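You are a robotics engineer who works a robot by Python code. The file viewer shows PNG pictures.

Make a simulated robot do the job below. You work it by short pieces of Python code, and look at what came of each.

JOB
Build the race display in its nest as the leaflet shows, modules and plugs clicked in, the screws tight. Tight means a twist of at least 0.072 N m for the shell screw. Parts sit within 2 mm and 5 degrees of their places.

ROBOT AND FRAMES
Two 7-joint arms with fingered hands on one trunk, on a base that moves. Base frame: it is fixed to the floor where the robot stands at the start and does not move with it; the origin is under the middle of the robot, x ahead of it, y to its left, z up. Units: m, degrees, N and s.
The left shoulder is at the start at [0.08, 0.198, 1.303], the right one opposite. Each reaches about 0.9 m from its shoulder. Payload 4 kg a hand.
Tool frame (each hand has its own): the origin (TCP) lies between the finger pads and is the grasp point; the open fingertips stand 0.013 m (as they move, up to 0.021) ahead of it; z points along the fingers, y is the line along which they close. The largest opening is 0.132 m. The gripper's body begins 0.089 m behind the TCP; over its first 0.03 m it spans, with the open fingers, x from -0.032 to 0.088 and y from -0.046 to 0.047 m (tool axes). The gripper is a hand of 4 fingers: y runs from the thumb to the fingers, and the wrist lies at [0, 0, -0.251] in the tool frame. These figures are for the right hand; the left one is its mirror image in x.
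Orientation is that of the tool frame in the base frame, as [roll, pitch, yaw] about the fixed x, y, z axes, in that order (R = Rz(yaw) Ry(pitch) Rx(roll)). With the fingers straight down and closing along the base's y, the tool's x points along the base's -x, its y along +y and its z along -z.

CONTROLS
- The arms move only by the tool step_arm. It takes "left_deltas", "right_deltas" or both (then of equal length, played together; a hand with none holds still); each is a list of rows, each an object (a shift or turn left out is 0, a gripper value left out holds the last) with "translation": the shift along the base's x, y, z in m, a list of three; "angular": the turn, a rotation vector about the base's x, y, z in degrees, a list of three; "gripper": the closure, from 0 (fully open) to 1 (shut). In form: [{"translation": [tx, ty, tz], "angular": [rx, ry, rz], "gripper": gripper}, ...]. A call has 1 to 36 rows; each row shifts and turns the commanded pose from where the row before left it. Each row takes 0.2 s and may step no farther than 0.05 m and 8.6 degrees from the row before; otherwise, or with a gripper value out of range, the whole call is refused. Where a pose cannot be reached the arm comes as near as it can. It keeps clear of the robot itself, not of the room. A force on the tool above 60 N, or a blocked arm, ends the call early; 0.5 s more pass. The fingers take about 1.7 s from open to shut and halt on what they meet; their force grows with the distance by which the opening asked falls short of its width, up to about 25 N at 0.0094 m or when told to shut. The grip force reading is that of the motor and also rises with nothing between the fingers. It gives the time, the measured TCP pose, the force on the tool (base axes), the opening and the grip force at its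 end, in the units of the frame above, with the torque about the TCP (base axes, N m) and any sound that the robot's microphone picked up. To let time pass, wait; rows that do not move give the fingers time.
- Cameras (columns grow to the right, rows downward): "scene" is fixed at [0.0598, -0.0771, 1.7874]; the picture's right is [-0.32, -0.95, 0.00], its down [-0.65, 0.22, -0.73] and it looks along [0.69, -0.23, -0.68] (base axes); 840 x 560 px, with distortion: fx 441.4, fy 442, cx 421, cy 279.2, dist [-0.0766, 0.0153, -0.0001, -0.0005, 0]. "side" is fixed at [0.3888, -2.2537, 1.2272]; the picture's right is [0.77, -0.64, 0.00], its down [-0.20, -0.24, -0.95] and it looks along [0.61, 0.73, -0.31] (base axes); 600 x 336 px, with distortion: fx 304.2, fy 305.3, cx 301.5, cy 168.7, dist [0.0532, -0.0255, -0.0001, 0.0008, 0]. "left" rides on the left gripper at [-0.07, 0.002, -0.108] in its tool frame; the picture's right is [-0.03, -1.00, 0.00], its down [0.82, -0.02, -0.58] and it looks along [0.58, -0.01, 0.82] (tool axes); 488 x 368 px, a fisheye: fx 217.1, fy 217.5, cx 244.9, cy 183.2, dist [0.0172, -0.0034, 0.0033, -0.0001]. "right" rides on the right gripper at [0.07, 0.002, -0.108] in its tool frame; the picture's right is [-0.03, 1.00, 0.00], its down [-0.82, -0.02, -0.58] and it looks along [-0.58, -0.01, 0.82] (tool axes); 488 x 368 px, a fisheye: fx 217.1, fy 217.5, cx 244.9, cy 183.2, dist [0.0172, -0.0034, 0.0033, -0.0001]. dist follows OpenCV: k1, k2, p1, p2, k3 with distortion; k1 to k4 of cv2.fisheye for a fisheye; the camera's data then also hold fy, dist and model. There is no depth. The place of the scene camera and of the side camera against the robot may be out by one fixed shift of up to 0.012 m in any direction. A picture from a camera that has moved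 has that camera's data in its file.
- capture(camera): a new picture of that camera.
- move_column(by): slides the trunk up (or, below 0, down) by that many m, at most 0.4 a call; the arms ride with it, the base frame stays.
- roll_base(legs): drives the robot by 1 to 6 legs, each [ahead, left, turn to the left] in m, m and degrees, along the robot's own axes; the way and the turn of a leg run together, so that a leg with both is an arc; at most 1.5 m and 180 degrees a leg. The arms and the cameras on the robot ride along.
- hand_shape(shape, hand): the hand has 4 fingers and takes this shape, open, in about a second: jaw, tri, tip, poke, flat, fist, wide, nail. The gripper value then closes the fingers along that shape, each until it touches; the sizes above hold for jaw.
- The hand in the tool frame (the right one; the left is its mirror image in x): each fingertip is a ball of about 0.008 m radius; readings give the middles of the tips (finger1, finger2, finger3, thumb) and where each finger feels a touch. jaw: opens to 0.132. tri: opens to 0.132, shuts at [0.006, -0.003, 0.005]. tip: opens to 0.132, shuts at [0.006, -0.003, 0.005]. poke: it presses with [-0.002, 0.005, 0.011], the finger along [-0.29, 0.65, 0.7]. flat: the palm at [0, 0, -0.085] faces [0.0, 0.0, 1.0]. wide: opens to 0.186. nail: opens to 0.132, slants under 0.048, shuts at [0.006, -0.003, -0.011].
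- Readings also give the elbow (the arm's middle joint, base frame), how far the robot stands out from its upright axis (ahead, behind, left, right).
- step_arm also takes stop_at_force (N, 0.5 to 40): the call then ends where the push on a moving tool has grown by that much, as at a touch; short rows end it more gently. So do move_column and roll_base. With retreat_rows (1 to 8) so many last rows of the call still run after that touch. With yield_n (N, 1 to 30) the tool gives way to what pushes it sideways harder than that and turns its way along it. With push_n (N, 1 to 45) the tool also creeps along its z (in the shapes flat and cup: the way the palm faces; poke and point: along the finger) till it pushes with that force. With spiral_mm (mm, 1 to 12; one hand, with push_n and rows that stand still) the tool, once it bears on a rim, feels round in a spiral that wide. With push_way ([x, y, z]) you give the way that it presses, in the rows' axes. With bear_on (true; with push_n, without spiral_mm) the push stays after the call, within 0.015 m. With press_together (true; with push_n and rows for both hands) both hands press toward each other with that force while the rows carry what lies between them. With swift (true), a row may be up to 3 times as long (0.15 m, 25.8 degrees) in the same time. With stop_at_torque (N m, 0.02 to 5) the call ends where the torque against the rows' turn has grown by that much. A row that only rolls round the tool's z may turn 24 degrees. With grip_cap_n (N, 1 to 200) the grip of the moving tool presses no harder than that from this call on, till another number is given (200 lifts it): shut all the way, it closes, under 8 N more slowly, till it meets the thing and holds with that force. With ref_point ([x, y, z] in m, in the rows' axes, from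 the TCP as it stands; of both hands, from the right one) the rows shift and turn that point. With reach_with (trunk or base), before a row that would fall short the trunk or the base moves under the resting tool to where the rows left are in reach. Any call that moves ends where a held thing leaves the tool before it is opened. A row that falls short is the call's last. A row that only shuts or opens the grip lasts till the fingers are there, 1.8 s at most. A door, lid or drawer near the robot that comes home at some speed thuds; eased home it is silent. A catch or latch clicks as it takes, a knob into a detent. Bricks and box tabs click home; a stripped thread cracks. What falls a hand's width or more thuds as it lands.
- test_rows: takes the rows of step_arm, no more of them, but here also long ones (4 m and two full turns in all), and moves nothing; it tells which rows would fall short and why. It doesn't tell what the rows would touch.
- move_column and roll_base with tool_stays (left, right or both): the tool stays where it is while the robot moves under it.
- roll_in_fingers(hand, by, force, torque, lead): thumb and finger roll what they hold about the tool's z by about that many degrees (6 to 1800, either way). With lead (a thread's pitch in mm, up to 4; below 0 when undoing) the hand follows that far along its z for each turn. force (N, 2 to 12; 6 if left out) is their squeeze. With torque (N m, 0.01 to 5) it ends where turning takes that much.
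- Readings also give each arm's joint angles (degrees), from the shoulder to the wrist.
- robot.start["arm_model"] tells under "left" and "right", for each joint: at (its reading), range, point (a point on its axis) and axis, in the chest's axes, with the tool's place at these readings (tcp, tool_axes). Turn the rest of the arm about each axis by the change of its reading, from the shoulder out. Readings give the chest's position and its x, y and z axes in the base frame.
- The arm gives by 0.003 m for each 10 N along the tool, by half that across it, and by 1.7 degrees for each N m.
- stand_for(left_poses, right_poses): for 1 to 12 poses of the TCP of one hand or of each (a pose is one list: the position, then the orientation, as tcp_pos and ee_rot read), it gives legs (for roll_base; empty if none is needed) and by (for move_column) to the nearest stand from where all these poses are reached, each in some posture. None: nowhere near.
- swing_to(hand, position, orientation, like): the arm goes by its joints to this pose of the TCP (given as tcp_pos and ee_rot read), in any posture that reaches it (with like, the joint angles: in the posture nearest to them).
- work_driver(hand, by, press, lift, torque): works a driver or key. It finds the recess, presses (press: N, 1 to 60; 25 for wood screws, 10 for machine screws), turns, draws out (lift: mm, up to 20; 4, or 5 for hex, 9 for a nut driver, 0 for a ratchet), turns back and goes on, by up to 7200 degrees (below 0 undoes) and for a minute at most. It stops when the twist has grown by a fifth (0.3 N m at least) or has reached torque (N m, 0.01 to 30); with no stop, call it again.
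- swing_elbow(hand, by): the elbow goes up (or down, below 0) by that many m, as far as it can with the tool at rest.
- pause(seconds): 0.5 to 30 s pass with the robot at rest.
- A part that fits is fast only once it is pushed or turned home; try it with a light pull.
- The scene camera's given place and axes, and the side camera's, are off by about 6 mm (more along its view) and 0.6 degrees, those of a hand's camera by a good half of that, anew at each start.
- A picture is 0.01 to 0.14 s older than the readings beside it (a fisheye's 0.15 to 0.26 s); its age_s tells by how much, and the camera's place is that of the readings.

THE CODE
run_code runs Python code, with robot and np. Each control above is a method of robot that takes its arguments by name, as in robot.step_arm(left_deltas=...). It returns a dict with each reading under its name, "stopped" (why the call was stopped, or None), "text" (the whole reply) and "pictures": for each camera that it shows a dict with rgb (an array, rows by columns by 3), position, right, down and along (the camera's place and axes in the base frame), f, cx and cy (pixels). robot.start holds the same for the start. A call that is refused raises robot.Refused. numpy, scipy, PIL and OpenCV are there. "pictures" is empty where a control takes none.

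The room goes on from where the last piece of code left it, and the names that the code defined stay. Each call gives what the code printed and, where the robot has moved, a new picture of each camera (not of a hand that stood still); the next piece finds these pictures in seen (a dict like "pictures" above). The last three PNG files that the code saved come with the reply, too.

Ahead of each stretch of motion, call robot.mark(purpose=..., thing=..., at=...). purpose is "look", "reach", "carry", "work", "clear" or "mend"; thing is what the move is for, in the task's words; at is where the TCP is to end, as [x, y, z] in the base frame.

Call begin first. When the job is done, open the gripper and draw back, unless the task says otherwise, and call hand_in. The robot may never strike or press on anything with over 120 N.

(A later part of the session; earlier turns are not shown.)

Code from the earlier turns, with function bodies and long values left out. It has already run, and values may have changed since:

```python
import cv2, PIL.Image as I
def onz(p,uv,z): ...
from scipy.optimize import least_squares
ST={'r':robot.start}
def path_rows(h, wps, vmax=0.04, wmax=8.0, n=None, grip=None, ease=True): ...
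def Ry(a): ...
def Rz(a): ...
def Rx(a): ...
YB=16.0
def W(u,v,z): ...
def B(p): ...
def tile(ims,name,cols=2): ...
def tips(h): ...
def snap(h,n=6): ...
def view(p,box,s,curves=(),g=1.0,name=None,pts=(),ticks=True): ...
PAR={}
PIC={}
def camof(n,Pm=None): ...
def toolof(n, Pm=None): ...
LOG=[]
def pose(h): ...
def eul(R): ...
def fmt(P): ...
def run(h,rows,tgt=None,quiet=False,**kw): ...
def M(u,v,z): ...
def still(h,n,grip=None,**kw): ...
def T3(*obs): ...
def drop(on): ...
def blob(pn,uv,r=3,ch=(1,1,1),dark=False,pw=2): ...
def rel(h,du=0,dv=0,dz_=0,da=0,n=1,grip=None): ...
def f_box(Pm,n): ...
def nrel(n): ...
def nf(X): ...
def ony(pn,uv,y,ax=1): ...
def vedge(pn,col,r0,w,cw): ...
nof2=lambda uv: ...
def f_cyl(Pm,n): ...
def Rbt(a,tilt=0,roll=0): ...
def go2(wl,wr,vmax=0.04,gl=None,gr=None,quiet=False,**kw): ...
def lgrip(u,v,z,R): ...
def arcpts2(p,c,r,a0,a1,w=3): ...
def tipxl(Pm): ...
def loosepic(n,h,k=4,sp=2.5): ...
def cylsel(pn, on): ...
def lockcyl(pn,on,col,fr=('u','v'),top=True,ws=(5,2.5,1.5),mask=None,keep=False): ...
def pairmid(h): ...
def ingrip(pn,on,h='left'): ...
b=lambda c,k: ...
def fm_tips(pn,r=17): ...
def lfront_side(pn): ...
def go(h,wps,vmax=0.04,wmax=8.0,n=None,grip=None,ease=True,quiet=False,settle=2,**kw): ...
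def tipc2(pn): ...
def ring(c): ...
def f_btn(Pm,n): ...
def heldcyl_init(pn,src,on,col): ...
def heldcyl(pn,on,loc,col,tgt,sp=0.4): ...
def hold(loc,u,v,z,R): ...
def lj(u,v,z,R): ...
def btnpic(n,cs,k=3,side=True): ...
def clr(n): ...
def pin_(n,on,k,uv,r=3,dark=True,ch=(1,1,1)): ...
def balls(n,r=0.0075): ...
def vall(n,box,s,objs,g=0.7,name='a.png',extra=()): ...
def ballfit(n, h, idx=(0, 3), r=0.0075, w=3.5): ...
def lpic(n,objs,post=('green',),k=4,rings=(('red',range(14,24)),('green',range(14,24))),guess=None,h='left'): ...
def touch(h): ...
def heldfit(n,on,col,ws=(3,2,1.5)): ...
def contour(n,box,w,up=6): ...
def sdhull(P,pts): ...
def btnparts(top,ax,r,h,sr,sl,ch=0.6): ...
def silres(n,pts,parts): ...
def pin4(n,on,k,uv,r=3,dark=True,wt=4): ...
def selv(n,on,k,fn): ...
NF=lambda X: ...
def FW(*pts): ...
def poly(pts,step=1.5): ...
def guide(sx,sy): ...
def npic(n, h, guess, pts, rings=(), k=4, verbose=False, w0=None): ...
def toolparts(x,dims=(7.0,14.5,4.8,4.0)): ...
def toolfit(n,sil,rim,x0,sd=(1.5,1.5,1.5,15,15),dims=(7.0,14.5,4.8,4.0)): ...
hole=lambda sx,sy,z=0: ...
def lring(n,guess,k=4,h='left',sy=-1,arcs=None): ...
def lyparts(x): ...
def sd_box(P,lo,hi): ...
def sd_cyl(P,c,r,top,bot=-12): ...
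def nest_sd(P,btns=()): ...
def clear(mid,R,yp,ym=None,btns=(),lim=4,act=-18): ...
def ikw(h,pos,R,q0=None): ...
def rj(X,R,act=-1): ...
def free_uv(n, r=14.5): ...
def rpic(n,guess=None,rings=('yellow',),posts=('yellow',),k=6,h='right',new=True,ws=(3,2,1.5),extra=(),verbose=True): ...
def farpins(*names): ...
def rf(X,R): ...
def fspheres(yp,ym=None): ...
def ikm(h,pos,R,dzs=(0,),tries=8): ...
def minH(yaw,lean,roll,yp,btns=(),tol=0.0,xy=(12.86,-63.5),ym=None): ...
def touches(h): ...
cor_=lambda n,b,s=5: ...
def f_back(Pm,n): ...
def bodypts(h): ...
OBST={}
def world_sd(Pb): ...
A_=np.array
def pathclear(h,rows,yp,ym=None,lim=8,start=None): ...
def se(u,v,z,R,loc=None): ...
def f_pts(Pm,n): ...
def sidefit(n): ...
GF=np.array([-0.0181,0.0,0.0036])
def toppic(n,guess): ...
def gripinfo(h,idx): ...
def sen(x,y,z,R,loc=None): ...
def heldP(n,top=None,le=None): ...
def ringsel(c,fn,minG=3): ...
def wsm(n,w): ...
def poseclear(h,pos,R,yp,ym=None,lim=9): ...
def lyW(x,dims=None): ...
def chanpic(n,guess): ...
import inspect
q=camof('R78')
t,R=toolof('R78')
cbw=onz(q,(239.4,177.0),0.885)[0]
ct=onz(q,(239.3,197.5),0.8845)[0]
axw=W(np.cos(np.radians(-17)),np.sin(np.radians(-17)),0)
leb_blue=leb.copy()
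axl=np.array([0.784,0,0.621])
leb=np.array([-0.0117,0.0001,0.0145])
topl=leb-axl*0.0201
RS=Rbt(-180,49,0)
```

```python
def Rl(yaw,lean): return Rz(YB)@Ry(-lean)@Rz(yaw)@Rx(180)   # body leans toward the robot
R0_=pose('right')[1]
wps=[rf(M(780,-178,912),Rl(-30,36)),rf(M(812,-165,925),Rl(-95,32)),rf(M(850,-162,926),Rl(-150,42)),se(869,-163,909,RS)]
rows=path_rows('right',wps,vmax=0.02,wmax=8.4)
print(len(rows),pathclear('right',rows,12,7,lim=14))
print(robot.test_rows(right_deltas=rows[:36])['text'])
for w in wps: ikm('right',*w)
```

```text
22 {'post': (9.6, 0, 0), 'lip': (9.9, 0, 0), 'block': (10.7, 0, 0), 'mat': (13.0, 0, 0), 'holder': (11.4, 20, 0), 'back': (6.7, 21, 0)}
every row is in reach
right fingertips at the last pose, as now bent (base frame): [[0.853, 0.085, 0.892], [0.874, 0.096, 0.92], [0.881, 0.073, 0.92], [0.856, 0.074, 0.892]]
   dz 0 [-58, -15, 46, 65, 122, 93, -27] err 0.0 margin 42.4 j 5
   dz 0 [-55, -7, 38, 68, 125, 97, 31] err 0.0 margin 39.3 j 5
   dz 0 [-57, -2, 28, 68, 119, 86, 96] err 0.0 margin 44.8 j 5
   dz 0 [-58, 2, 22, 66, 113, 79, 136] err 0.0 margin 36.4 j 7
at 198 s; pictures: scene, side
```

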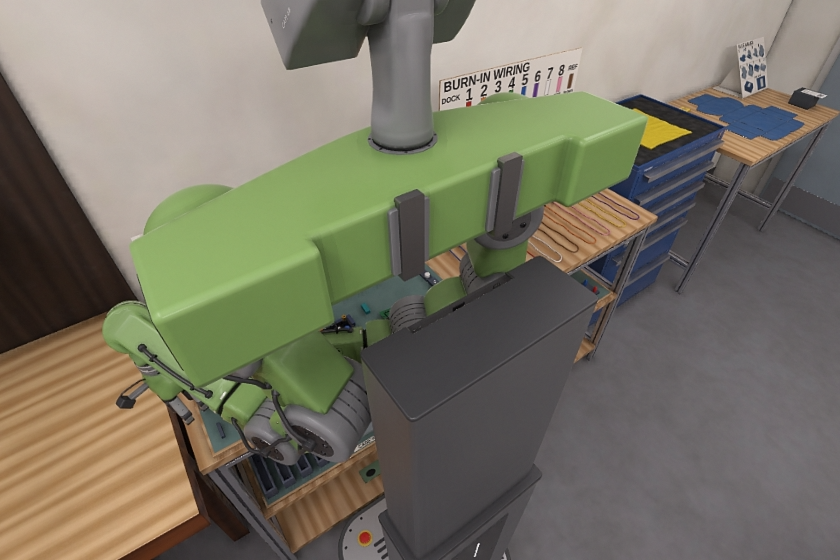

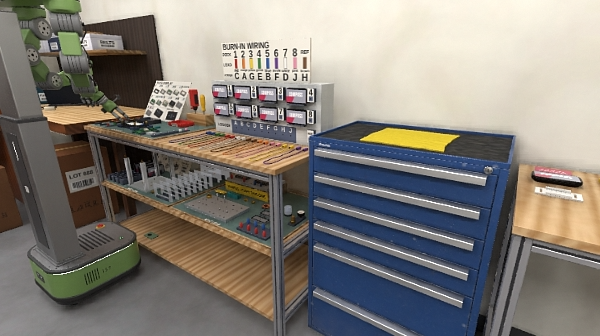

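```python
r=go('right',wps,vmax=0.02,wmax=8.4)
gripinfo('right',[0,1,2,3])
n='R80'; clr(n); loosepic(n,'right',4,2.5)
print([ (k,PAR[k]) for k in PAR if k.startswith('pic.R6') and k[-1] in '012'][:30])
vall(n,(120,60,360,260),4,['back','hold'],extra=[heldP(n)]);
```

```text
t=203.1 right cam [ 851.9 -162.4  910. ] [179.77  49.02  -0.26] | read [ 851.8 -160.7  908.8] [179.8  49.1  -0.1] | aim [ 850.4 -163.1  909.7] [180.  49.  -0.]
   F [0.3 0.  0.4] T [-0.04, -0.01, -0.02] open 0.0 grip 4.1 q [-58.4, 4.0, 17.9, 68.8, 113.1, 79.4, 135.3]
   > left_mean force: [-0.2, -0.04, -0.12]
   > right_mean force: [0.11, 0.35, 0.5]
[('pic.R6.0', np.float64(0.58762022995257)), ('pic.R6.1', np.float64(0.07497654605162145)), ('pic.R6.2', np.float64(0.5314286328277551)), ('pic.R60.0', np.float64(0.8126405564307342)), ('pic.R60.1', np.float64(-0.8280955088241999)), ('pic.R60.2', np.float64(1.2209614725277032)), ('pic.R61.0', np.float64(0.8913577070065479)), ('pic.R61.1', np.float64(-0.7051652433576304)), ('pic.R61.2', np.float64(2.2895961533498768)), ('pic.R62.0', np.float64(1.1949836667299416)), ('pic.R62.1', np.float64(-0.9531456487806599)), ('pic.R62.2', np.float64(1.4606571362742153)), ('pic.R63.0', np.float64(0.7263488069056167)), ('pic.R63.1', np.float64(-1.1891748791988905)), ('pic.R63.2', np.float64(1.2030852165393862)), ('pic.R64.0', np.float64(0.07773989180032406)), ('pic.R64.1', np.float64(-0.04167924679778235)), ('pic.R64.2', np.float64(0.10347999630335289)), ('pic.R65.0', np.float64(0.6748865471123974)), ('pic.R65.1', np.float64(-0.7300723679878178)), ('pic.R65.2', np.float64(0.2870519095206997)), ('pic.R66.0', np.float64(1.1165795399658887)), ('pic.R66.1', np.float64(-1.166516065468574)), ('pic.R66.2', np.float64(1.013893870134667)), ('pic.R67.0', np.float64(-1.1892999516231557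)), ('pic.R67.1', np.float64(-1.7650452044385514)), ('pic.R67.2', np.float64(0.26587472538262874)), ('pic.R68.0', np.float64(-0.048161328807691084)), ('pic.R68.1', np.float64(-1.121393734560017)), ('pic.R68.2', np.float64(-0.012634006432984487))]
at 203 s; pictures: scene, right, side, a.png
```

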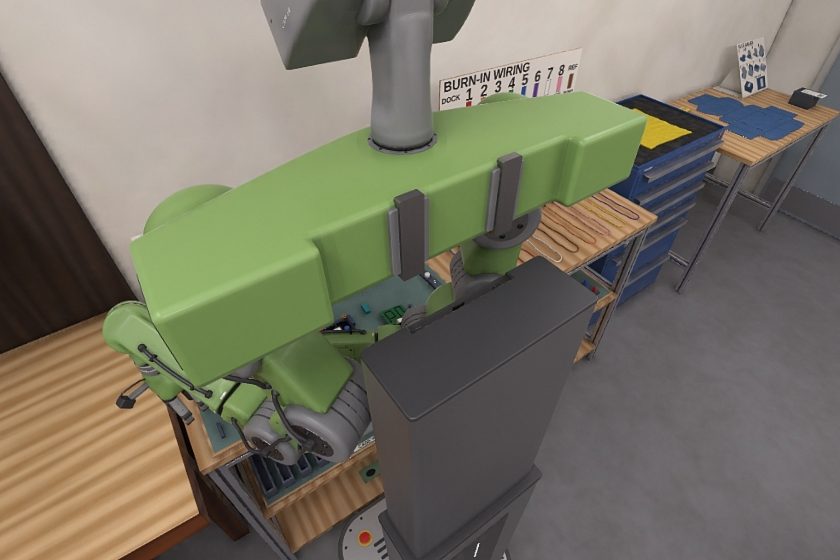

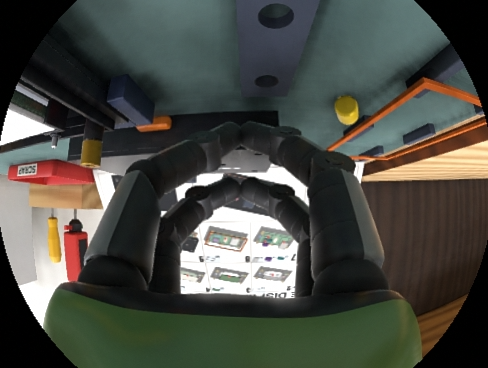

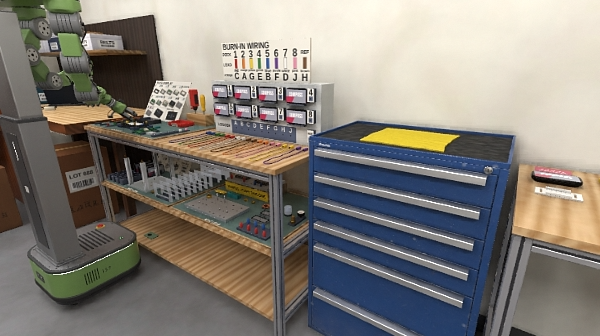

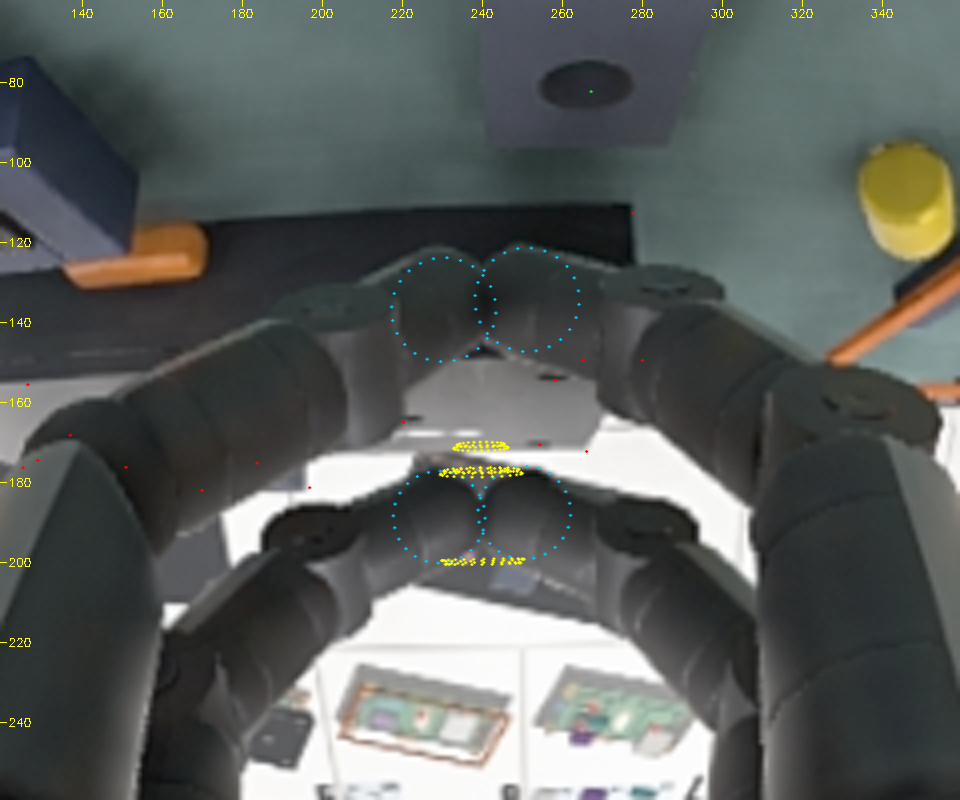

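```python
n='R80'; q=camof(n)
for uv in [(346,110),(345,105),(348,117)]: print(uv,np.round(B(onz(q,uv,0.878))*1000,1))
print(ST['r']['text'])
view(PIC[n],(300,60,460,190),6,[],g=0.8,name='a.png');
L=snap('left',3); I.fromarray(L['rgb']).resize((976,736),I.BICUBIC).save('b.png')
```

```text
(346, 110) [[838.7 -96.2 878. ]]
(345, 105) [[832.  -99.8 878. ]]
(348, 117) [[849.3 -90.  878. ]]
time: 203.1
left_tcp_pos: [0.6682, 0.2264, 0.9955]
left_ee_rot: [179.9, -0.4, -53.8]
left_contact_force: [0.1, -0.1, 0.3]
left_mean force: [-0.2, -0.04, -0.12]
left_wrist_torque: [0.0, -0.02, -0.02]
left_opening: 0.0236
left_grip_force: 0.0
left_shape: jaw
left_fingertips: [[-0.0179, 0.0188, 0.0046], [0.0177, 0.0209, 0.0054], [0.0186, -0.0204, 0.0054], [-0.0177, -0.0201, 0.0048]]
left_joint angles: [30.3, -38.3, 67.1, 85.3, 116.7, 152.0, -73.9]
left_elbow: [0.4634, 0.014, 1.1571]
right_tcp_pos: [0.8631, 0.0803, 0.9088]
right_ee_rot: [179.9, 49.1, -164.2]
right_contact_force: [0.3, 0.1, 0.4]
right_mean force: [0.11, 0.35, 0.5]
right_wrist_torque: [-0.04, -0.01, -0.02]
right_opening: 0.0
right_grip_force: 4.1
right_shape: jaw
right_fingertips: [[0.0181, 0.0081, 0.006], [-0.0174, 0.0072, 0.0026], [-0.0181, -0.0067, 0.0028], [0.0173, -0.0039, 0.005]]
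right_joint angles: [-58.4, 4.0, 17.9, 68.8, 113.1, 79.4, 135.3]
right_elbow: [0.5972, -0.2681, 1.1088]
right joints allow a turn about the tool's z of: [30.0, -330.0]
trunk travel left (down, up): [-0.826, 0.014]
robot x, y, heading: [0.4369, -0.2019, 16.2]
stands out: [0.516, 0.275, 0.442, 0.29]
chest position: [0.4389, -0.2025, 1.4173]
chest axes: [[0.9604, 0.2788, -0.0012], [-0.2788, 0.9604, -0.0011], [0.0008, 0.0014, 1.0]]
stops so far: 1
at 203 s; pictures: a.png, b.png
```

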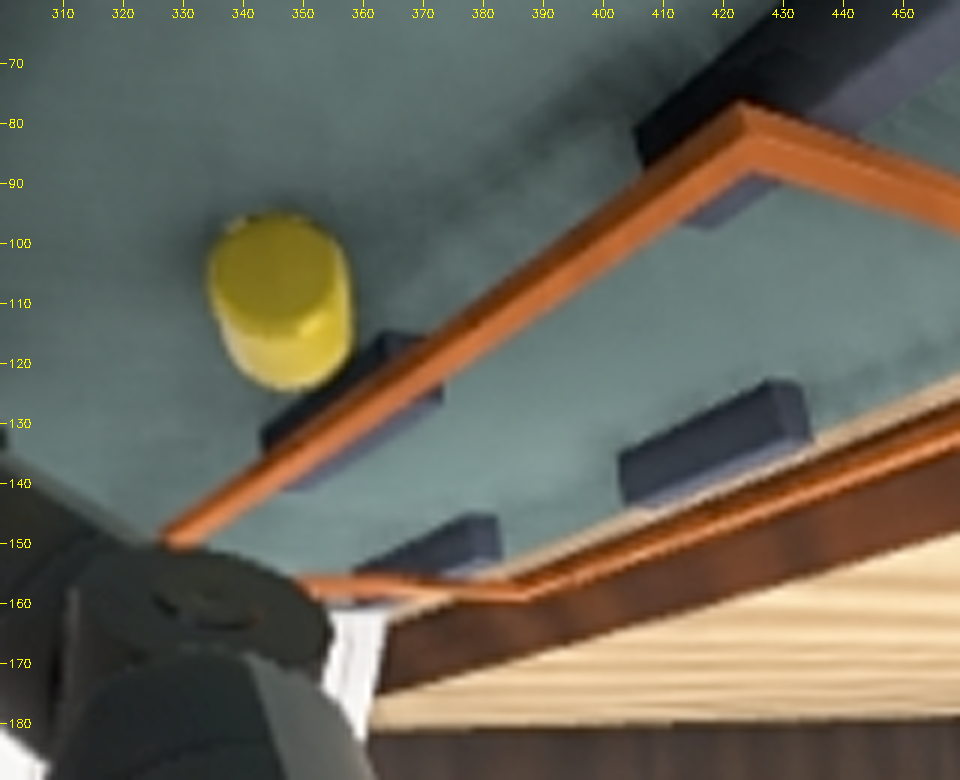

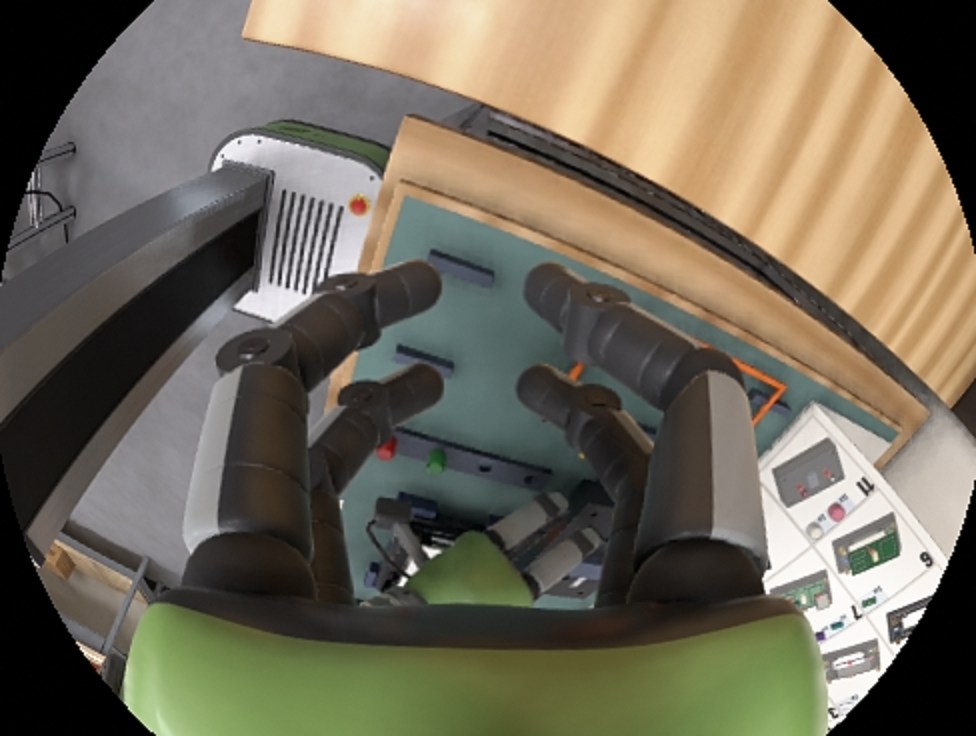

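```python
n='R80'; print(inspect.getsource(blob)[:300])
try:
    sidefit(n)
except Exception as e: print('ERR',e)
q=camof(n)
sil=contour(n,(328,90,364,128),[0.5,0.5,-1])
def fitly(n,sil,x0,free_z=False):
    f=lambda x: silres(n,sil,lyW([x[0],x[1],878.2,x[2]]))
    s=least_squares(f,x0,loss='soft_l1',f_scale=0.4); cov=np.linalg.pinv(s.jac.T@s.jac)*0.16
    print('top',np.round(s.x,1),'sd',np.round(np.sqrt(np.diag(cov)),2),'rms',np.round(np.std(s.fun),2)); return s.x
yy=fitly(n,sil,[832,-100,30])
view(q,(300,60,460,190),6,lyW([yy[0],yy[1],878.2,yy[2]]),g=0.8,name='a.png',pts=sil);
for nm,uv,z in [('rail near top',(366,124),0.883),('rail foot',(364,115),0.871),('rail far foot',(343,131),0.871),('gasket corner',(424,79),0.884),('gasket far',(327,149),0.884),('rail0 foot',(405,81),0.871)]:
    print(nm,np.round(B(onz(q,uv,z))*1000,1))
q2=camof('R79')
view(q2,(0,30,140,270),4,[],g=0.8,name='b.png');
for h,R_ in (('left',Rbt(-150,55)),('left',Rbt(-90,-35)),('left',Rbt(0,-35)),('left',Rbt(0,10)),('right',Rbt(30,-55))):
    print(h,np.round(eul(R_),0)); ikm(h,M(840,-95,895) if abs(R_[2,2])<0.7 else M(880,-150,910),R_)
ikm('left',M(765,-380,905),Rbt(65,10))
```

```text
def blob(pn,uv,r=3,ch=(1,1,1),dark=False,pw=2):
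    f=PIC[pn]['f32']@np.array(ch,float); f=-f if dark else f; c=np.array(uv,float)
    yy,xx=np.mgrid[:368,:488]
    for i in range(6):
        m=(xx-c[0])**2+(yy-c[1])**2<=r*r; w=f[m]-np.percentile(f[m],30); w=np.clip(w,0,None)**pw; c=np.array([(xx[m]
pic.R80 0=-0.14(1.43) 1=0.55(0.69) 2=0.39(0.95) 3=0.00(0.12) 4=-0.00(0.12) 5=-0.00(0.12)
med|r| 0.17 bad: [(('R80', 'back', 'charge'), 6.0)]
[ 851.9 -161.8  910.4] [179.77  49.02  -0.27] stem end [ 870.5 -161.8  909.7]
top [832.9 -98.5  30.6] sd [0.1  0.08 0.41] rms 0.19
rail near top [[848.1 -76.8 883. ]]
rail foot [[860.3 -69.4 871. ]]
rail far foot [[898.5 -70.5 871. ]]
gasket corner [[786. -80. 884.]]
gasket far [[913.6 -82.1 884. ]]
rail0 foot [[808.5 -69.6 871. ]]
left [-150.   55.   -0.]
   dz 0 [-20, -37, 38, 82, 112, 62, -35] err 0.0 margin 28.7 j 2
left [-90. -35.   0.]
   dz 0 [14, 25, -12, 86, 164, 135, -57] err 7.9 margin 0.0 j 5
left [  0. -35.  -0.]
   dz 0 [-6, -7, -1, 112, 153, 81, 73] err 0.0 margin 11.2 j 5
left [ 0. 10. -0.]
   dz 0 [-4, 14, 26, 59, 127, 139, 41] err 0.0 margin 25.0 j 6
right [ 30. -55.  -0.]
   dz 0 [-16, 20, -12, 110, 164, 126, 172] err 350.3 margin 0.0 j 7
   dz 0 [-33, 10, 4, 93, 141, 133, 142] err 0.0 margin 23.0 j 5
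at 203 s; pictures: a.png, b.png
```

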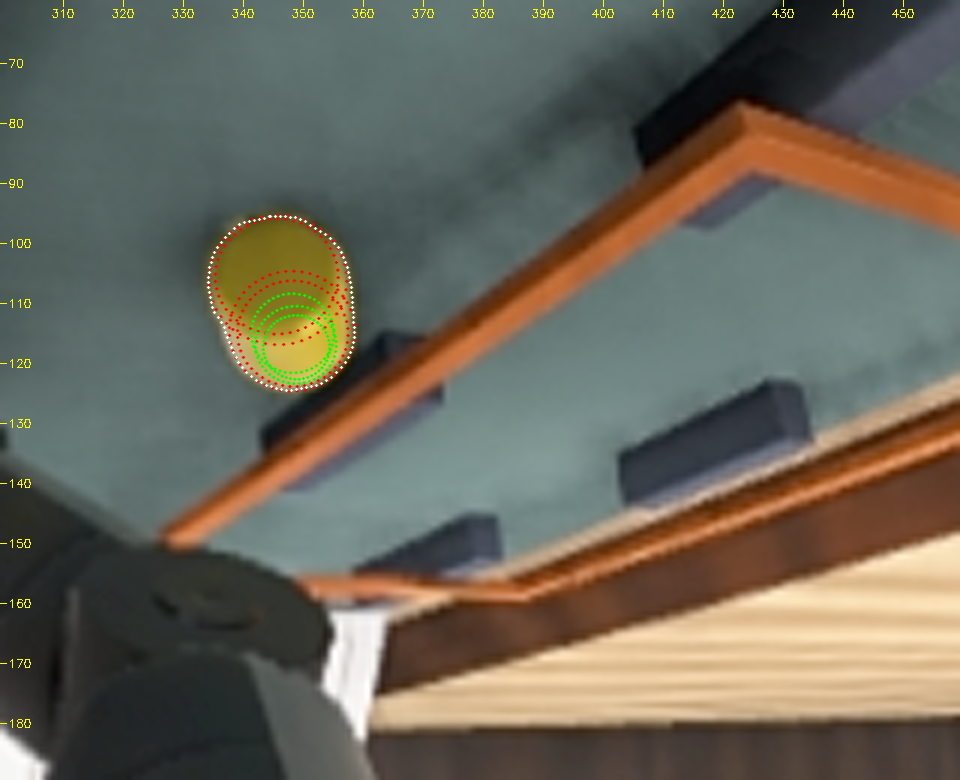

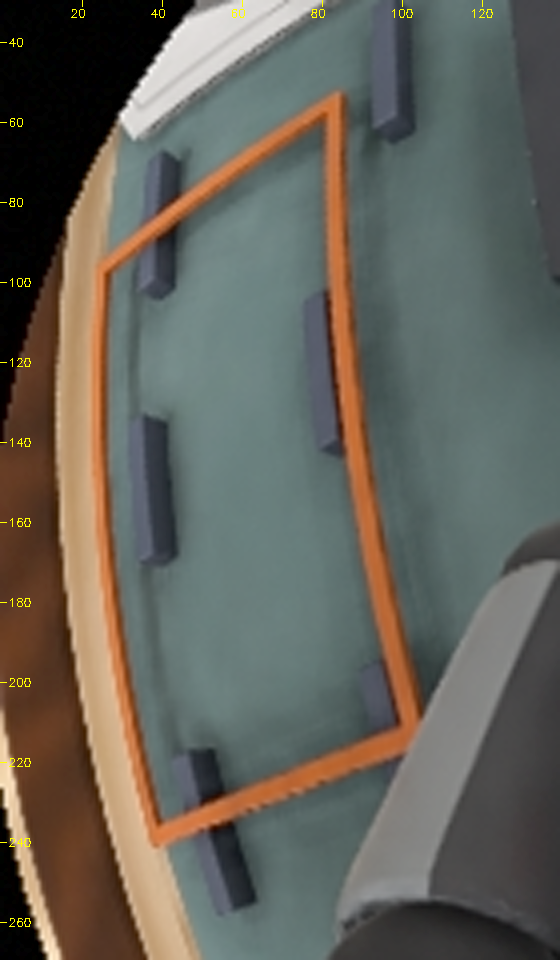

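```python
qa=camof('R79'); qb=camof('R80')
tile([view(qa,(70,40,110,70),12,[],g=0.8),view(qa,(80,190,120,230),12,[],g=0.8),view(qa,(15,85,55,115),12,[],g=0.8),view(qa,(25,220,65,255),12,[],g=0.8),
      view(qb,(405,65,445,100),12,[],g=0.8),view(qb,(315,135,355,170),12,[],g=0.8),view(qb,(365,140,405,175),12,[],g=0.8),view(qb,(448,85,488,120),12,[],g=0.8)],'a.png',4)
```

```text
at 203 s; pictures: a.png
```

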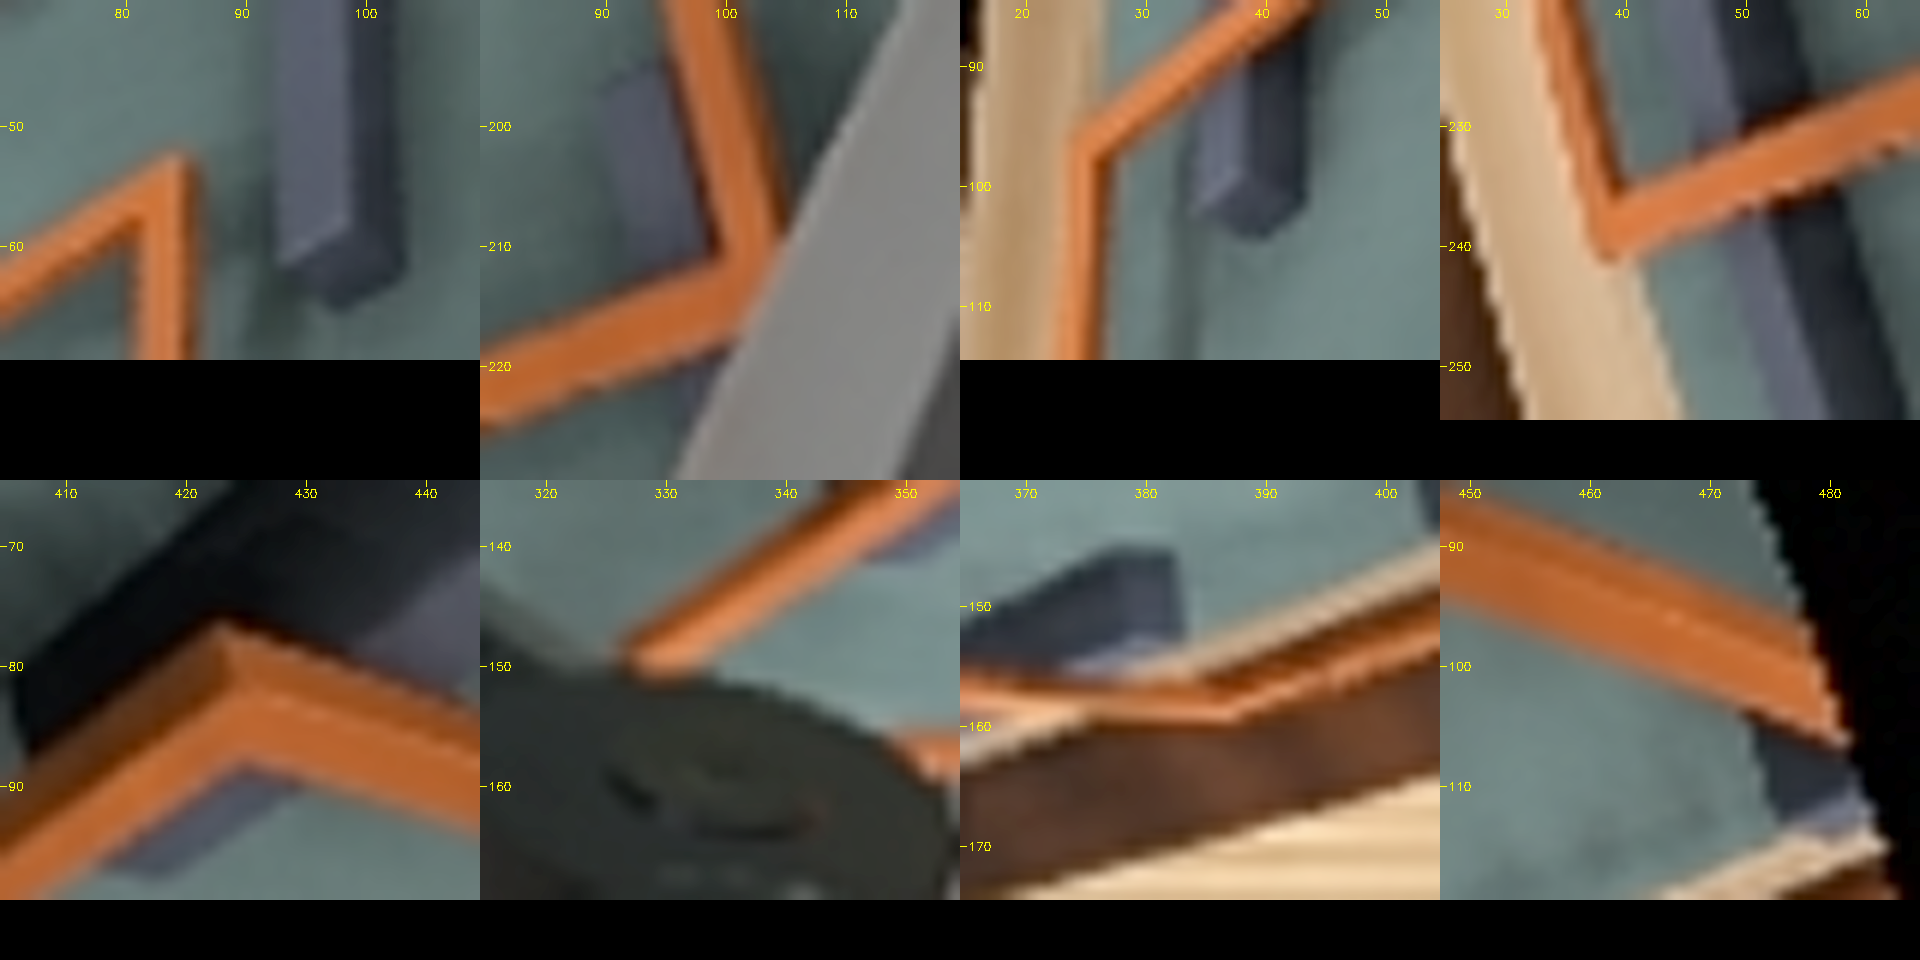

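```python
print('near right inner',T3(('R79',(99.7,210.6)),('R80',(424.8,88.2))))
print('far left outer',T3(('R79',(23.8,95.5)),('R80',(387,159.3))))
print('far right outer',T3(('R79',(84.7,52.7)),('R80',(326.5,150.3))))
for z in (0.880,0.882,0.884):
    print(z,[np.round(B(onz(qa,uv,z))[0]*1000,1).tolist() for uv in [(84.7,52.7),(103,206),(38,241),(23.8,95.5),(99.7,210.6)]])
    print('   ',[np.round(B(onz(qb,uv,z))[0]*1000,1).tolist() for uv in [(424,82),(424.8,88.2),(326.5,150.3)]])
for uv in [(98.5,58.5),(92.8,61.5)]: print('rail top',np.round(B(onz(qa,uv,0.880))[0]*1000,1))
```

```text
near right inner (array([795. , -71.4, 882.4]), [[-0.4, 0.6], [-1.2, -0.3]])
far left outer (array([962.3,  20.8, 882.6]), [[-0.8, 0.7], [-0.9, -0.3]])
far right outer (array([975.3, -65.3, 868.7]), [[-4.6, 2.8], [-4.9, -0.9]])
0.88 [[961.0, -79.7, 880.0], [798.1, -75.0, 880.0], [793.2, 25.8, 880.0], [965.6, 22.6, 880.0], [795.7, -70.3, 880.0]]
    [[793.3, -71.6, 880.0], [798.3, -66.5, 880.0], [934.6, -74.6, 880.0]]
0.882 [[958.5, -81.0, 882.0], [797.7, -76.4, 882.0], [792.8, 23.1, 882.0], [963.0, 19.9, 882.0], [795.3, -71.7, 882.0]]
    [[790.7, -74.8, 882.0], [795.5, -69.9, 882.0], [926.6, -77.7, 882.0]]
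0.884 [[956.0, -82.4, 884.0], [797.3, -77.8, 884.0], [792.5, 20.4, 884.0], [960.4, 17.2, 884.0], [795.0, -73.2, 884.0]]
    [[788.1, -78.0, 884.0], [792.7, -73.3, 884.0], [918.7, -80.8, 884.0]]
rail top [940.2 -96.8 880. ]
rail top [940.7 -89.7 880. ]
at 203 s; pictures: none, as the robot has not moved
```

```python
def sd_rbox(P,c,a,hx,hy,z0,z1):
    a=np.radians(a); d=P[:,:2]-c; Q=np.c_[d@[np.cos(a),np.sin(a)],d@[-np.sin(a),np.cos(a)],P[:,2]]; return sd_box(Q,A_([-hx,-hy,z0]),A_([hx,hy,z1]))
def gask(P):
    c=np.array([877.0,-29.0]); a=-1.5; ex=np.array([np.cos(np.radians(a)),np.sin(np.radians(a))]); ey=np.array([-ex[1],ex[0]])
    return np.min([sd_rbox(P,c+s*47.7*ey,a,84,2.3,880,882.7) for s in (1,-1)]+[sd_rbox(P,c+s*82*ex,a,2.3,50,880,882.7) for s in (1,-1)],0)
OBST['gasket']=gask
OBST['rails']=lambda P:np.min([sd_box(P,A_([u0,v0,870]),A_([u0+40,v0+8,880])) for u0,v0 in ((769,-71),(859,-71),(940,-97))],0)
def nails(yp,ym=None):
    ym=yp if ym is None else ym
    return np.array([(x+dx,sg*(y-0.5),13.6,1.0) for x,y in ((-18,yp),(18,ym)) for sg in (1,-1) for dx in (-3.5,3.5)])
def pclear(h,pos,R,yp,ym=None,lim=9,skip=('mat',)):
    S=np.vstack([fspheres(yp,ym),nails(yp,ym),bodypts(h)]); return {k:round(float((v-S[:,3]).min()),1) for k,v in world_sd(B(pos+S[:,:3]*1e-3@R.T)*1000).items() if (v-S[:,3]).min()<lim and k not in skip}
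GL=np.array([0.018,0,0.005])
def lf(X,R): return (np.array(X)-R@GL,R)
res=[]
for L_ in (45,55):
  zc=871.3+9.6*np.cos(np.radians(L_))+4*np.sin(np.radians(L_))
  for a in (0,10,20,30,40,50,60):
    R_=Rbt(a-180,L_)
    for u in range(800,856,5):
      for v in range(-122,-94,3):
        c=pclear('left',lf(M(u,v,zc),R_)[0],R_,18,18); res.append((min(c.values(),default=9),L_,a,u,v,round(np.hypot(u-840,v+94)),c))
res.sort(key=lambda x:-x[0])
for L_ in (45,55):
    for a in (0,10,20,30,40,50,60):
        rr=[r_ for r_ in res if r_[1]==L_ and r_[2]==a]; print(rr[0]); g_=[r_ for r_ in rr if r_[0]>=2]
        if g_: print('     nearest',min(g_,key=lambda x:x[5]))
```

```text
(0.4, 45, 0, 840, -113, 19, {'back': 0.9, 'holder': 1.8, 'gasket': 0.4})
(1.9, 45, 10, 840, -116, 22, {'back': 1.9, 'holder': 4.9, 'gasket': 2.9})
(3.8, 45, 20, 835, -116, 23, {'back': 4.5, 'holder': 3.8, 'gasket': 5.5})
     nearest (3.2, 45, 20, 840, -113, 19, {'back': 4.1, 'holder': 8.3, 'gasket': 3.2})
(5.8, 45, 30, 835, -113, 20, {'back': 5.8, 'holder': 6.9, 'gasket': 6.5})
     nearest (2.3, 45, 30, 835, -107, 14, {'back': 5.9, 'holder': 7.9, 'gasket': 2.3, 'rails': 8.4})
(5.0, 45, 40, 830, -113, 21, {'back': 5.0, 'holder': 5.4})
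     nearest (3.4, 45, 40, 830, -104, 14, {'back': 5.0, 'holder': 8.5, 'gasket': 3.4})
(5.9, 45, 50, 820, -104, 22, {'holder': 5.9, 'gasket': 7.1})
     nearest (4.0, 45, 50, 825, -101, 17, {'back': 5.3, 'gasket': 4.0})
(7.2, 45, 60, 815, -104, 27, {'holder': 7.2})
     nearest (3.9, 45, 60, 820, -98, 20, {'back': 5.1, 'gasket': 3.9})
(1.8, 55, 0, 845, -122, 28, {'back': 1.8, 'holder': 3.1, 'gasket': 3.5})
(3.0, 55, 10, 840, -119, 25, {'back': 3.0, 'holder': 3.1, 'gasket': 3.5})
     nearest (3.0, 55, 10, 840, -119, 25, {'back': 3.0, 'holder': 3.1, 'gasket': 3.5})
(3.3, 55, 20, 840, -116, 22, {'back': 3.3, 'holder': 6.0, 'gasket': 4.2})
     nearest (3.3, 55, 20, 840, -116, 22, {'back': 3.3, 'holder': 6.0, 'gasket': 4.2})
(5.8, 55, 30, 835, -113, 20, {'back': 6.1, 'holder': 6.1, 'gasket': 5.8})
     nearest (3.1, 55, 30, 835, -110, 17, {'back': 6.7, 'holder': 6.2, 'gasket': 3.1})
(5.3, 55, 40, 830, -110, 19, {'back': 6.4, 'holder': 5.3, 'gasket': 8.0})
     nearest (2.6, 55, 40, 830, -104, 14, {'back': 6.4, 'holder': 6.7, 'gasket': 2.6})
(5.7, 55, 50, 825, -107, 20, {'back': 5.7, 'holder': 5.7})
     nearest (4.1, 55, 50, 825, -101, 17, {'back': 6.1, 'holder': 8.0, 'gasket': 4.1})
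(6.0, 55, 60, 820, -101, 21, {'back': 6.0, 'holder': 8.6, 'gasket': 6.4})
     nearest (3.6, 55, 60, 820, -98, 20, {'back': 6.3, 'gasket': 3.6})
at 203 s; pictures: none, as the robot has not moved
```

```python
RV=Rbt(30,-52)
for z in (889,895): print(z,pclear('right',rf(M(839.6,-94.5,z),RV)[0],RV,10,10,lim=12))
RP=Rbt(27,-52); print(pclear('right',rf(M(836,-112.8,880.3),RP)[0],RP,18,18,lim=12))
print(ikw('right',*rf(M(839.6,-94.5,890),RV),q0=[-58,-15,46,65,122,93,-70]))
wps=[rf(M(855,-158,935),Rl(-165,46)),rf(M(845,-140,940),Rl(-100,42)),rf(M(840,-115,930),Rl(-30,44)),rf(M(838,-97,915),Rbt(22,-50)),rf(M(839.6,-94.5,900),RV)]
OBST['yellow']=lambda P:sd_rbox(P,np.array([841.5,-93.4]),30.6,10,7,871,885)
rows=path_rows('right',wps,vmax=0.03,wmax=8.4)
print(len(rows),pathclear('right',rows,10,10,lim=16))
print(robot.test_rows(right_deltas=rows[:36])['text'])
```

```text
889 {'back': 8.1, 'gasket': 1.1, 'rails': 10.3}
895 {'back': 9.1, 'gasket': 5.4}
{'back': 5.2, 'holder': 7.0, 'gasket': 3.6, 'rails': 10.5}
(array([-54.3,  -4.8,  32.5,  58.3, 137.7,  47.3, -63. ]), np.float64(0.0))
26 {'mat': (15.8, 0, 0), 'back': (6.6, 0, 0), 'holder': (13.9, 0, 0), 'yellow': (6.5, 25, 0), 'gasket': (10.1, 25, 0)}
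every row is in reach
right fingertips at the last pose, as now bent (base frame): [[0.854, 0.152, 0.926], [0.837, 0.136, 0.899], [0.827, 0.146, 0.899], [0.845, 0.161, 0.926]]
at 203 s; pictures: scene, side
```

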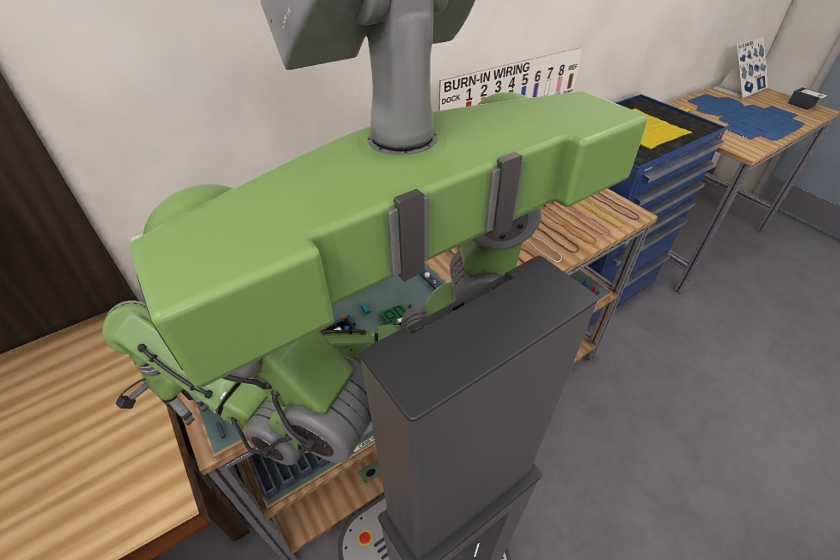

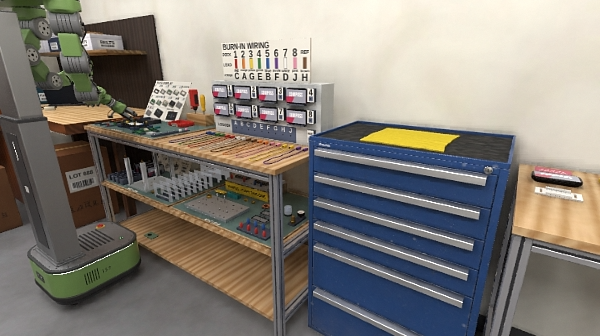

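```python
robot.mark(purpose='mend',thing='yellow button',at=rf(M(839.6,-94.5,889),RV)[0].tolist())
r=go('right',wps,vmax=0.03,wmax=8.4,grip=0.975,grip_cap_n=200)
n='R81'; clr(n); loosepic(n,'right',4,2.0)
t,R=toolof(n); print(np.round(B(t+R@GF)*1000,1)); print(tips('right'))
vall(n,(120,60,400,290),4,['back','hold'],extra=[np.vstack(lyW([yy[0],yy[1],878.2,yy[2]]))[::3]]);
```

```text
t=208.7 right cam [845.8 -91.2 915.7] [ 30.04 -51.87  -0.05] | read [846.7 -88.6 914.3] [ 30.1 -51.9  -0.1] | aim [846.8 -90.3 916.5] [ 30. -52.  -0.]
   F [ 0.3  0.2 -0.1] T [0.04, 0.03, 0.01] open 0.0038 grip 0.0 q [-54.7, -7.6, 38.8, 55.3, 137.2, 48.0, -63.0]
   > left_mean force: [-0.17, 0.02, -0.11]
   > right_mean force: [-0.28, -0.26, -0.03]
[838.6 -95.4 899.2]
[[ 0.0181  0.0102  0.0044]
 [-0.0184  0.0092  0.0064]
 [-0.0184 -0.0102  0.005 ]
 [ 0.018  -0.0086  0.0047]]
at 209 s; pictures: scene, right, side, a.png
```

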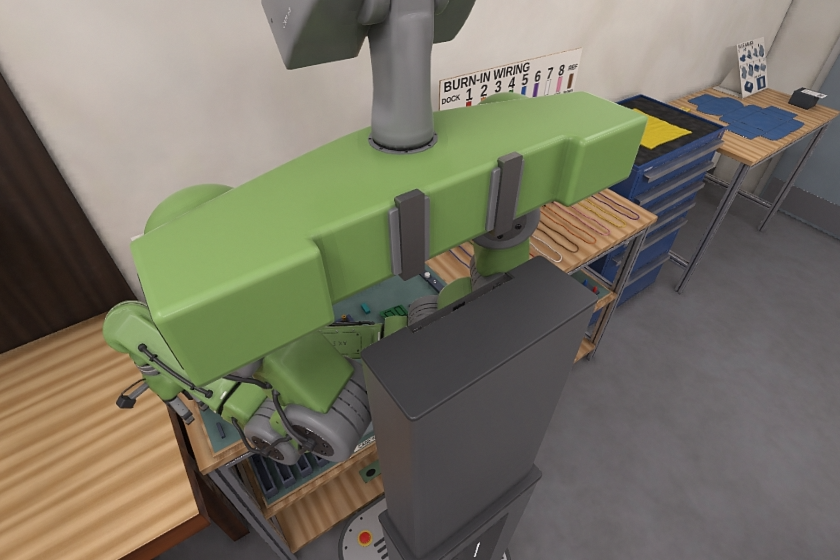

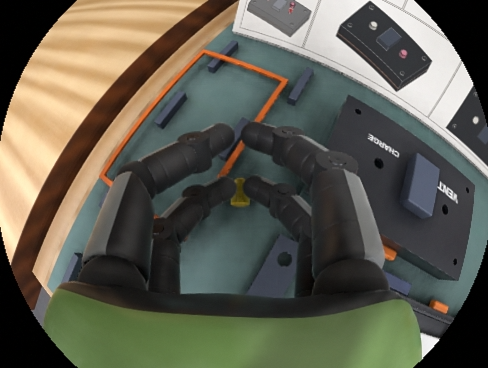

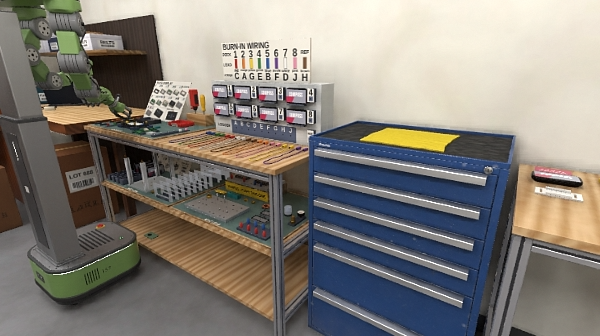

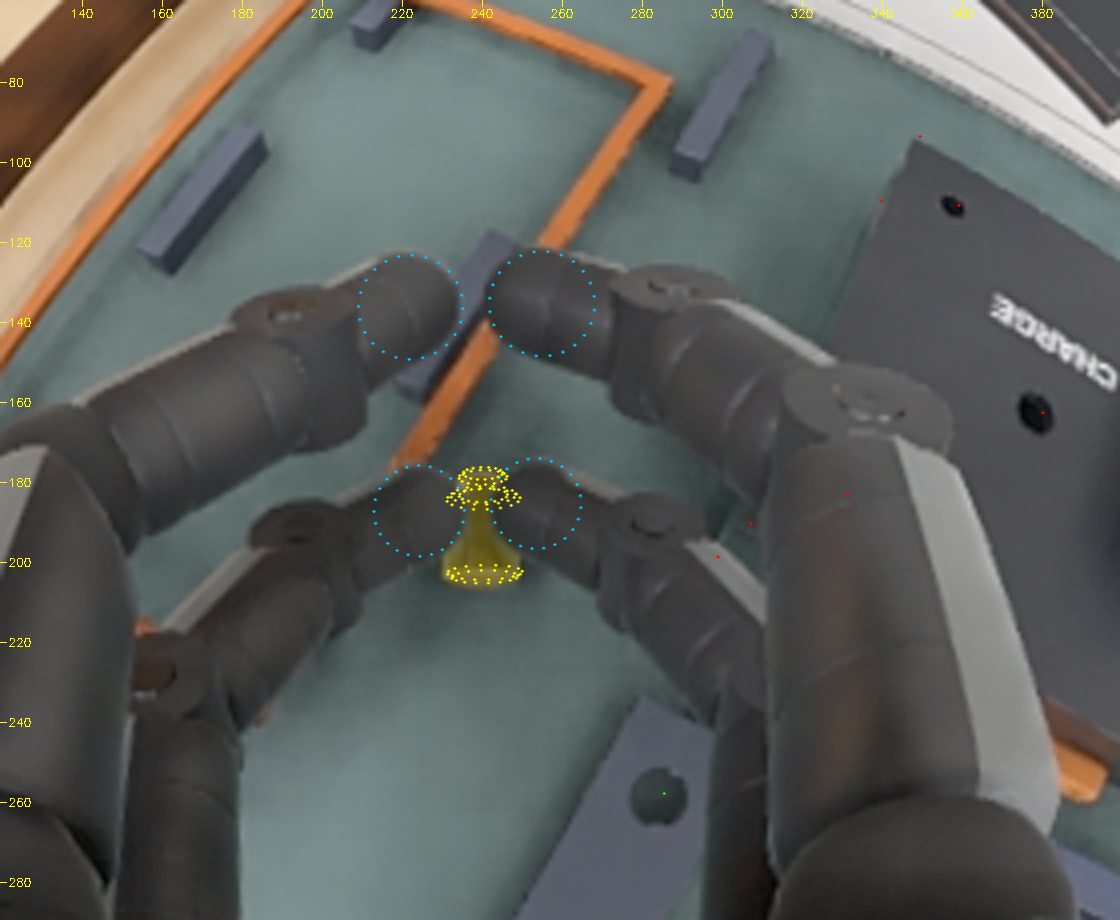

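```python
r=run('right',rel('right',0.6,0.3,-6,n=2)+rel('right',0,0,-5.5,n=4)+rel('right',n=2),stop_at_force=2.0)
gripinfo('right',[0,1,2,3]); t,R=pose('right'); print(np.round(B(t+R@GF)*1000,1))
print(touches('right'))
```

```text
t=210.5 right cam [846.  -89.3 903.8] [ 29.9  -51.84  -0.06] | read [846.9 -89.1 904.4] [ 29.9 -51.8  -0. ]
   F [0.  0.1 0.2] T [-0.02, -0.01, 0.01] open 0.0038 grip 0.1 q [-54.6, -6.3, 37.0, 54.0, 136.7, 46.2, -61.1]
   > left_mean force: [0.58, -0.15, -0.18]
   > right_mean force: [-0.44, -0.11, 1.13]
   > right_touch: [-, -, [-0.0231, -0.0057, 0.0088], -]
  tip [-18.4 -10.2   5. ] touch [-23.1  -5.7   8.8] vec in bench [ 2.3 -3.9 -6. ]
[838.8 -93.5 887.4]
[None, None, [-0.0231, -0.0057, 0.0088], None]
at 211 s; pictures: scene, right, side
```

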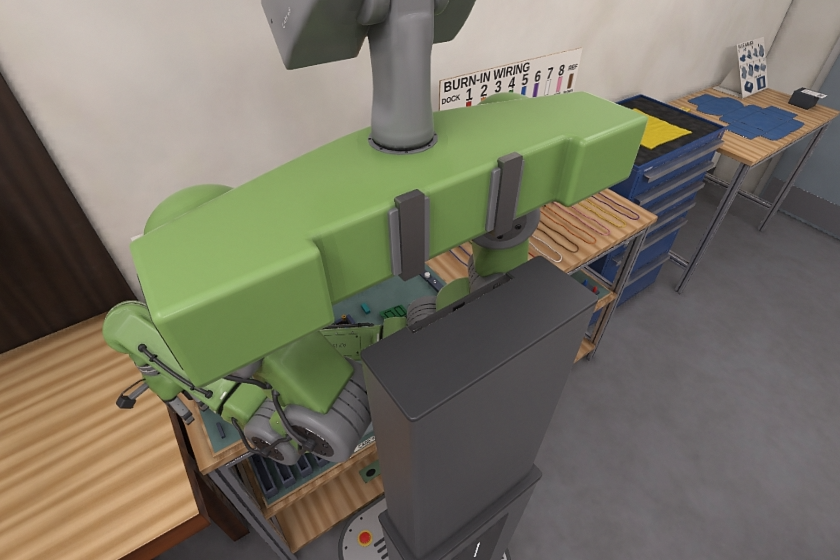

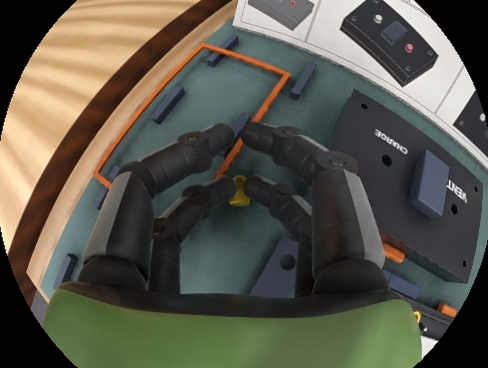

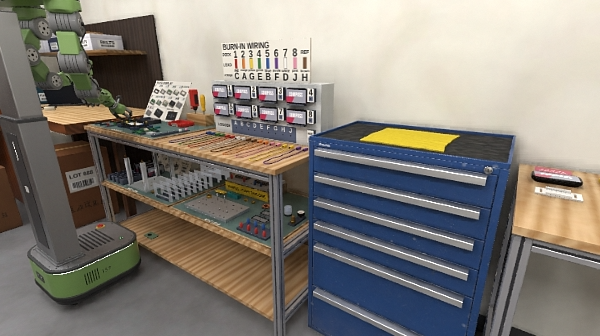

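```python
t,R=pose('right'); g0=B(t+R@GF)*1000
r=go('right',[rf(M(*(g0+[0,-0.5,-1.2])),RV),rf(M(*(g0+[-1.0,-18.5,-1.2])),RP)],vmax=0.0035,wmax=3,stop_at_force=6)
gripinfo('right',[0,1,2,3]); t,R=pose('right'); print(np.round(B(t+R@GF)*1000,1))
n='R82'; clr(n); loosepic(n,'right',4,2.0)
vall(n,(150,110,350,280),5,['back','hold']);
```

```text
t=212.8 right cam [ 845.9 -108.   903.1] [ 26.89 -51.92   0.61] | read [ 845.9 -107.7  902.6] [ 26.9 -52.    0.7] | aim [ 845.2 -108.2  902.7] [ 27. -52.  -0.]
   F [0.2 0.7 2.3] T [0.03, 0.07, 0.0] open 0.004 grip 0.1 q [-54.2, -9.2, 37.8, 56.4, 135.0, 47.6, -59.0]
   > left_mean force: [0.14, -0.35, 0.02]
   > right_mean force: [-0.26, 1.13, 3.61]
   > right_touch: [-, [-0.0216, 0.0042, 0.0081], [-0.0216, -0.006, 0.0073], -]
  tip [-18.7   9.9   4.5] touch [-21.6   4.2   8.1] vec in bench [-1.7  5.6 -4.5]
  tip [-17.9  -9.1   4.8] touch [-21.6  -6.    7.3] vec in bench [ 1.1 -2.9 -4.5]
[ 838.5 -111.7  886.6]
at 213 s; pictures: scene, right, side, a.png
```

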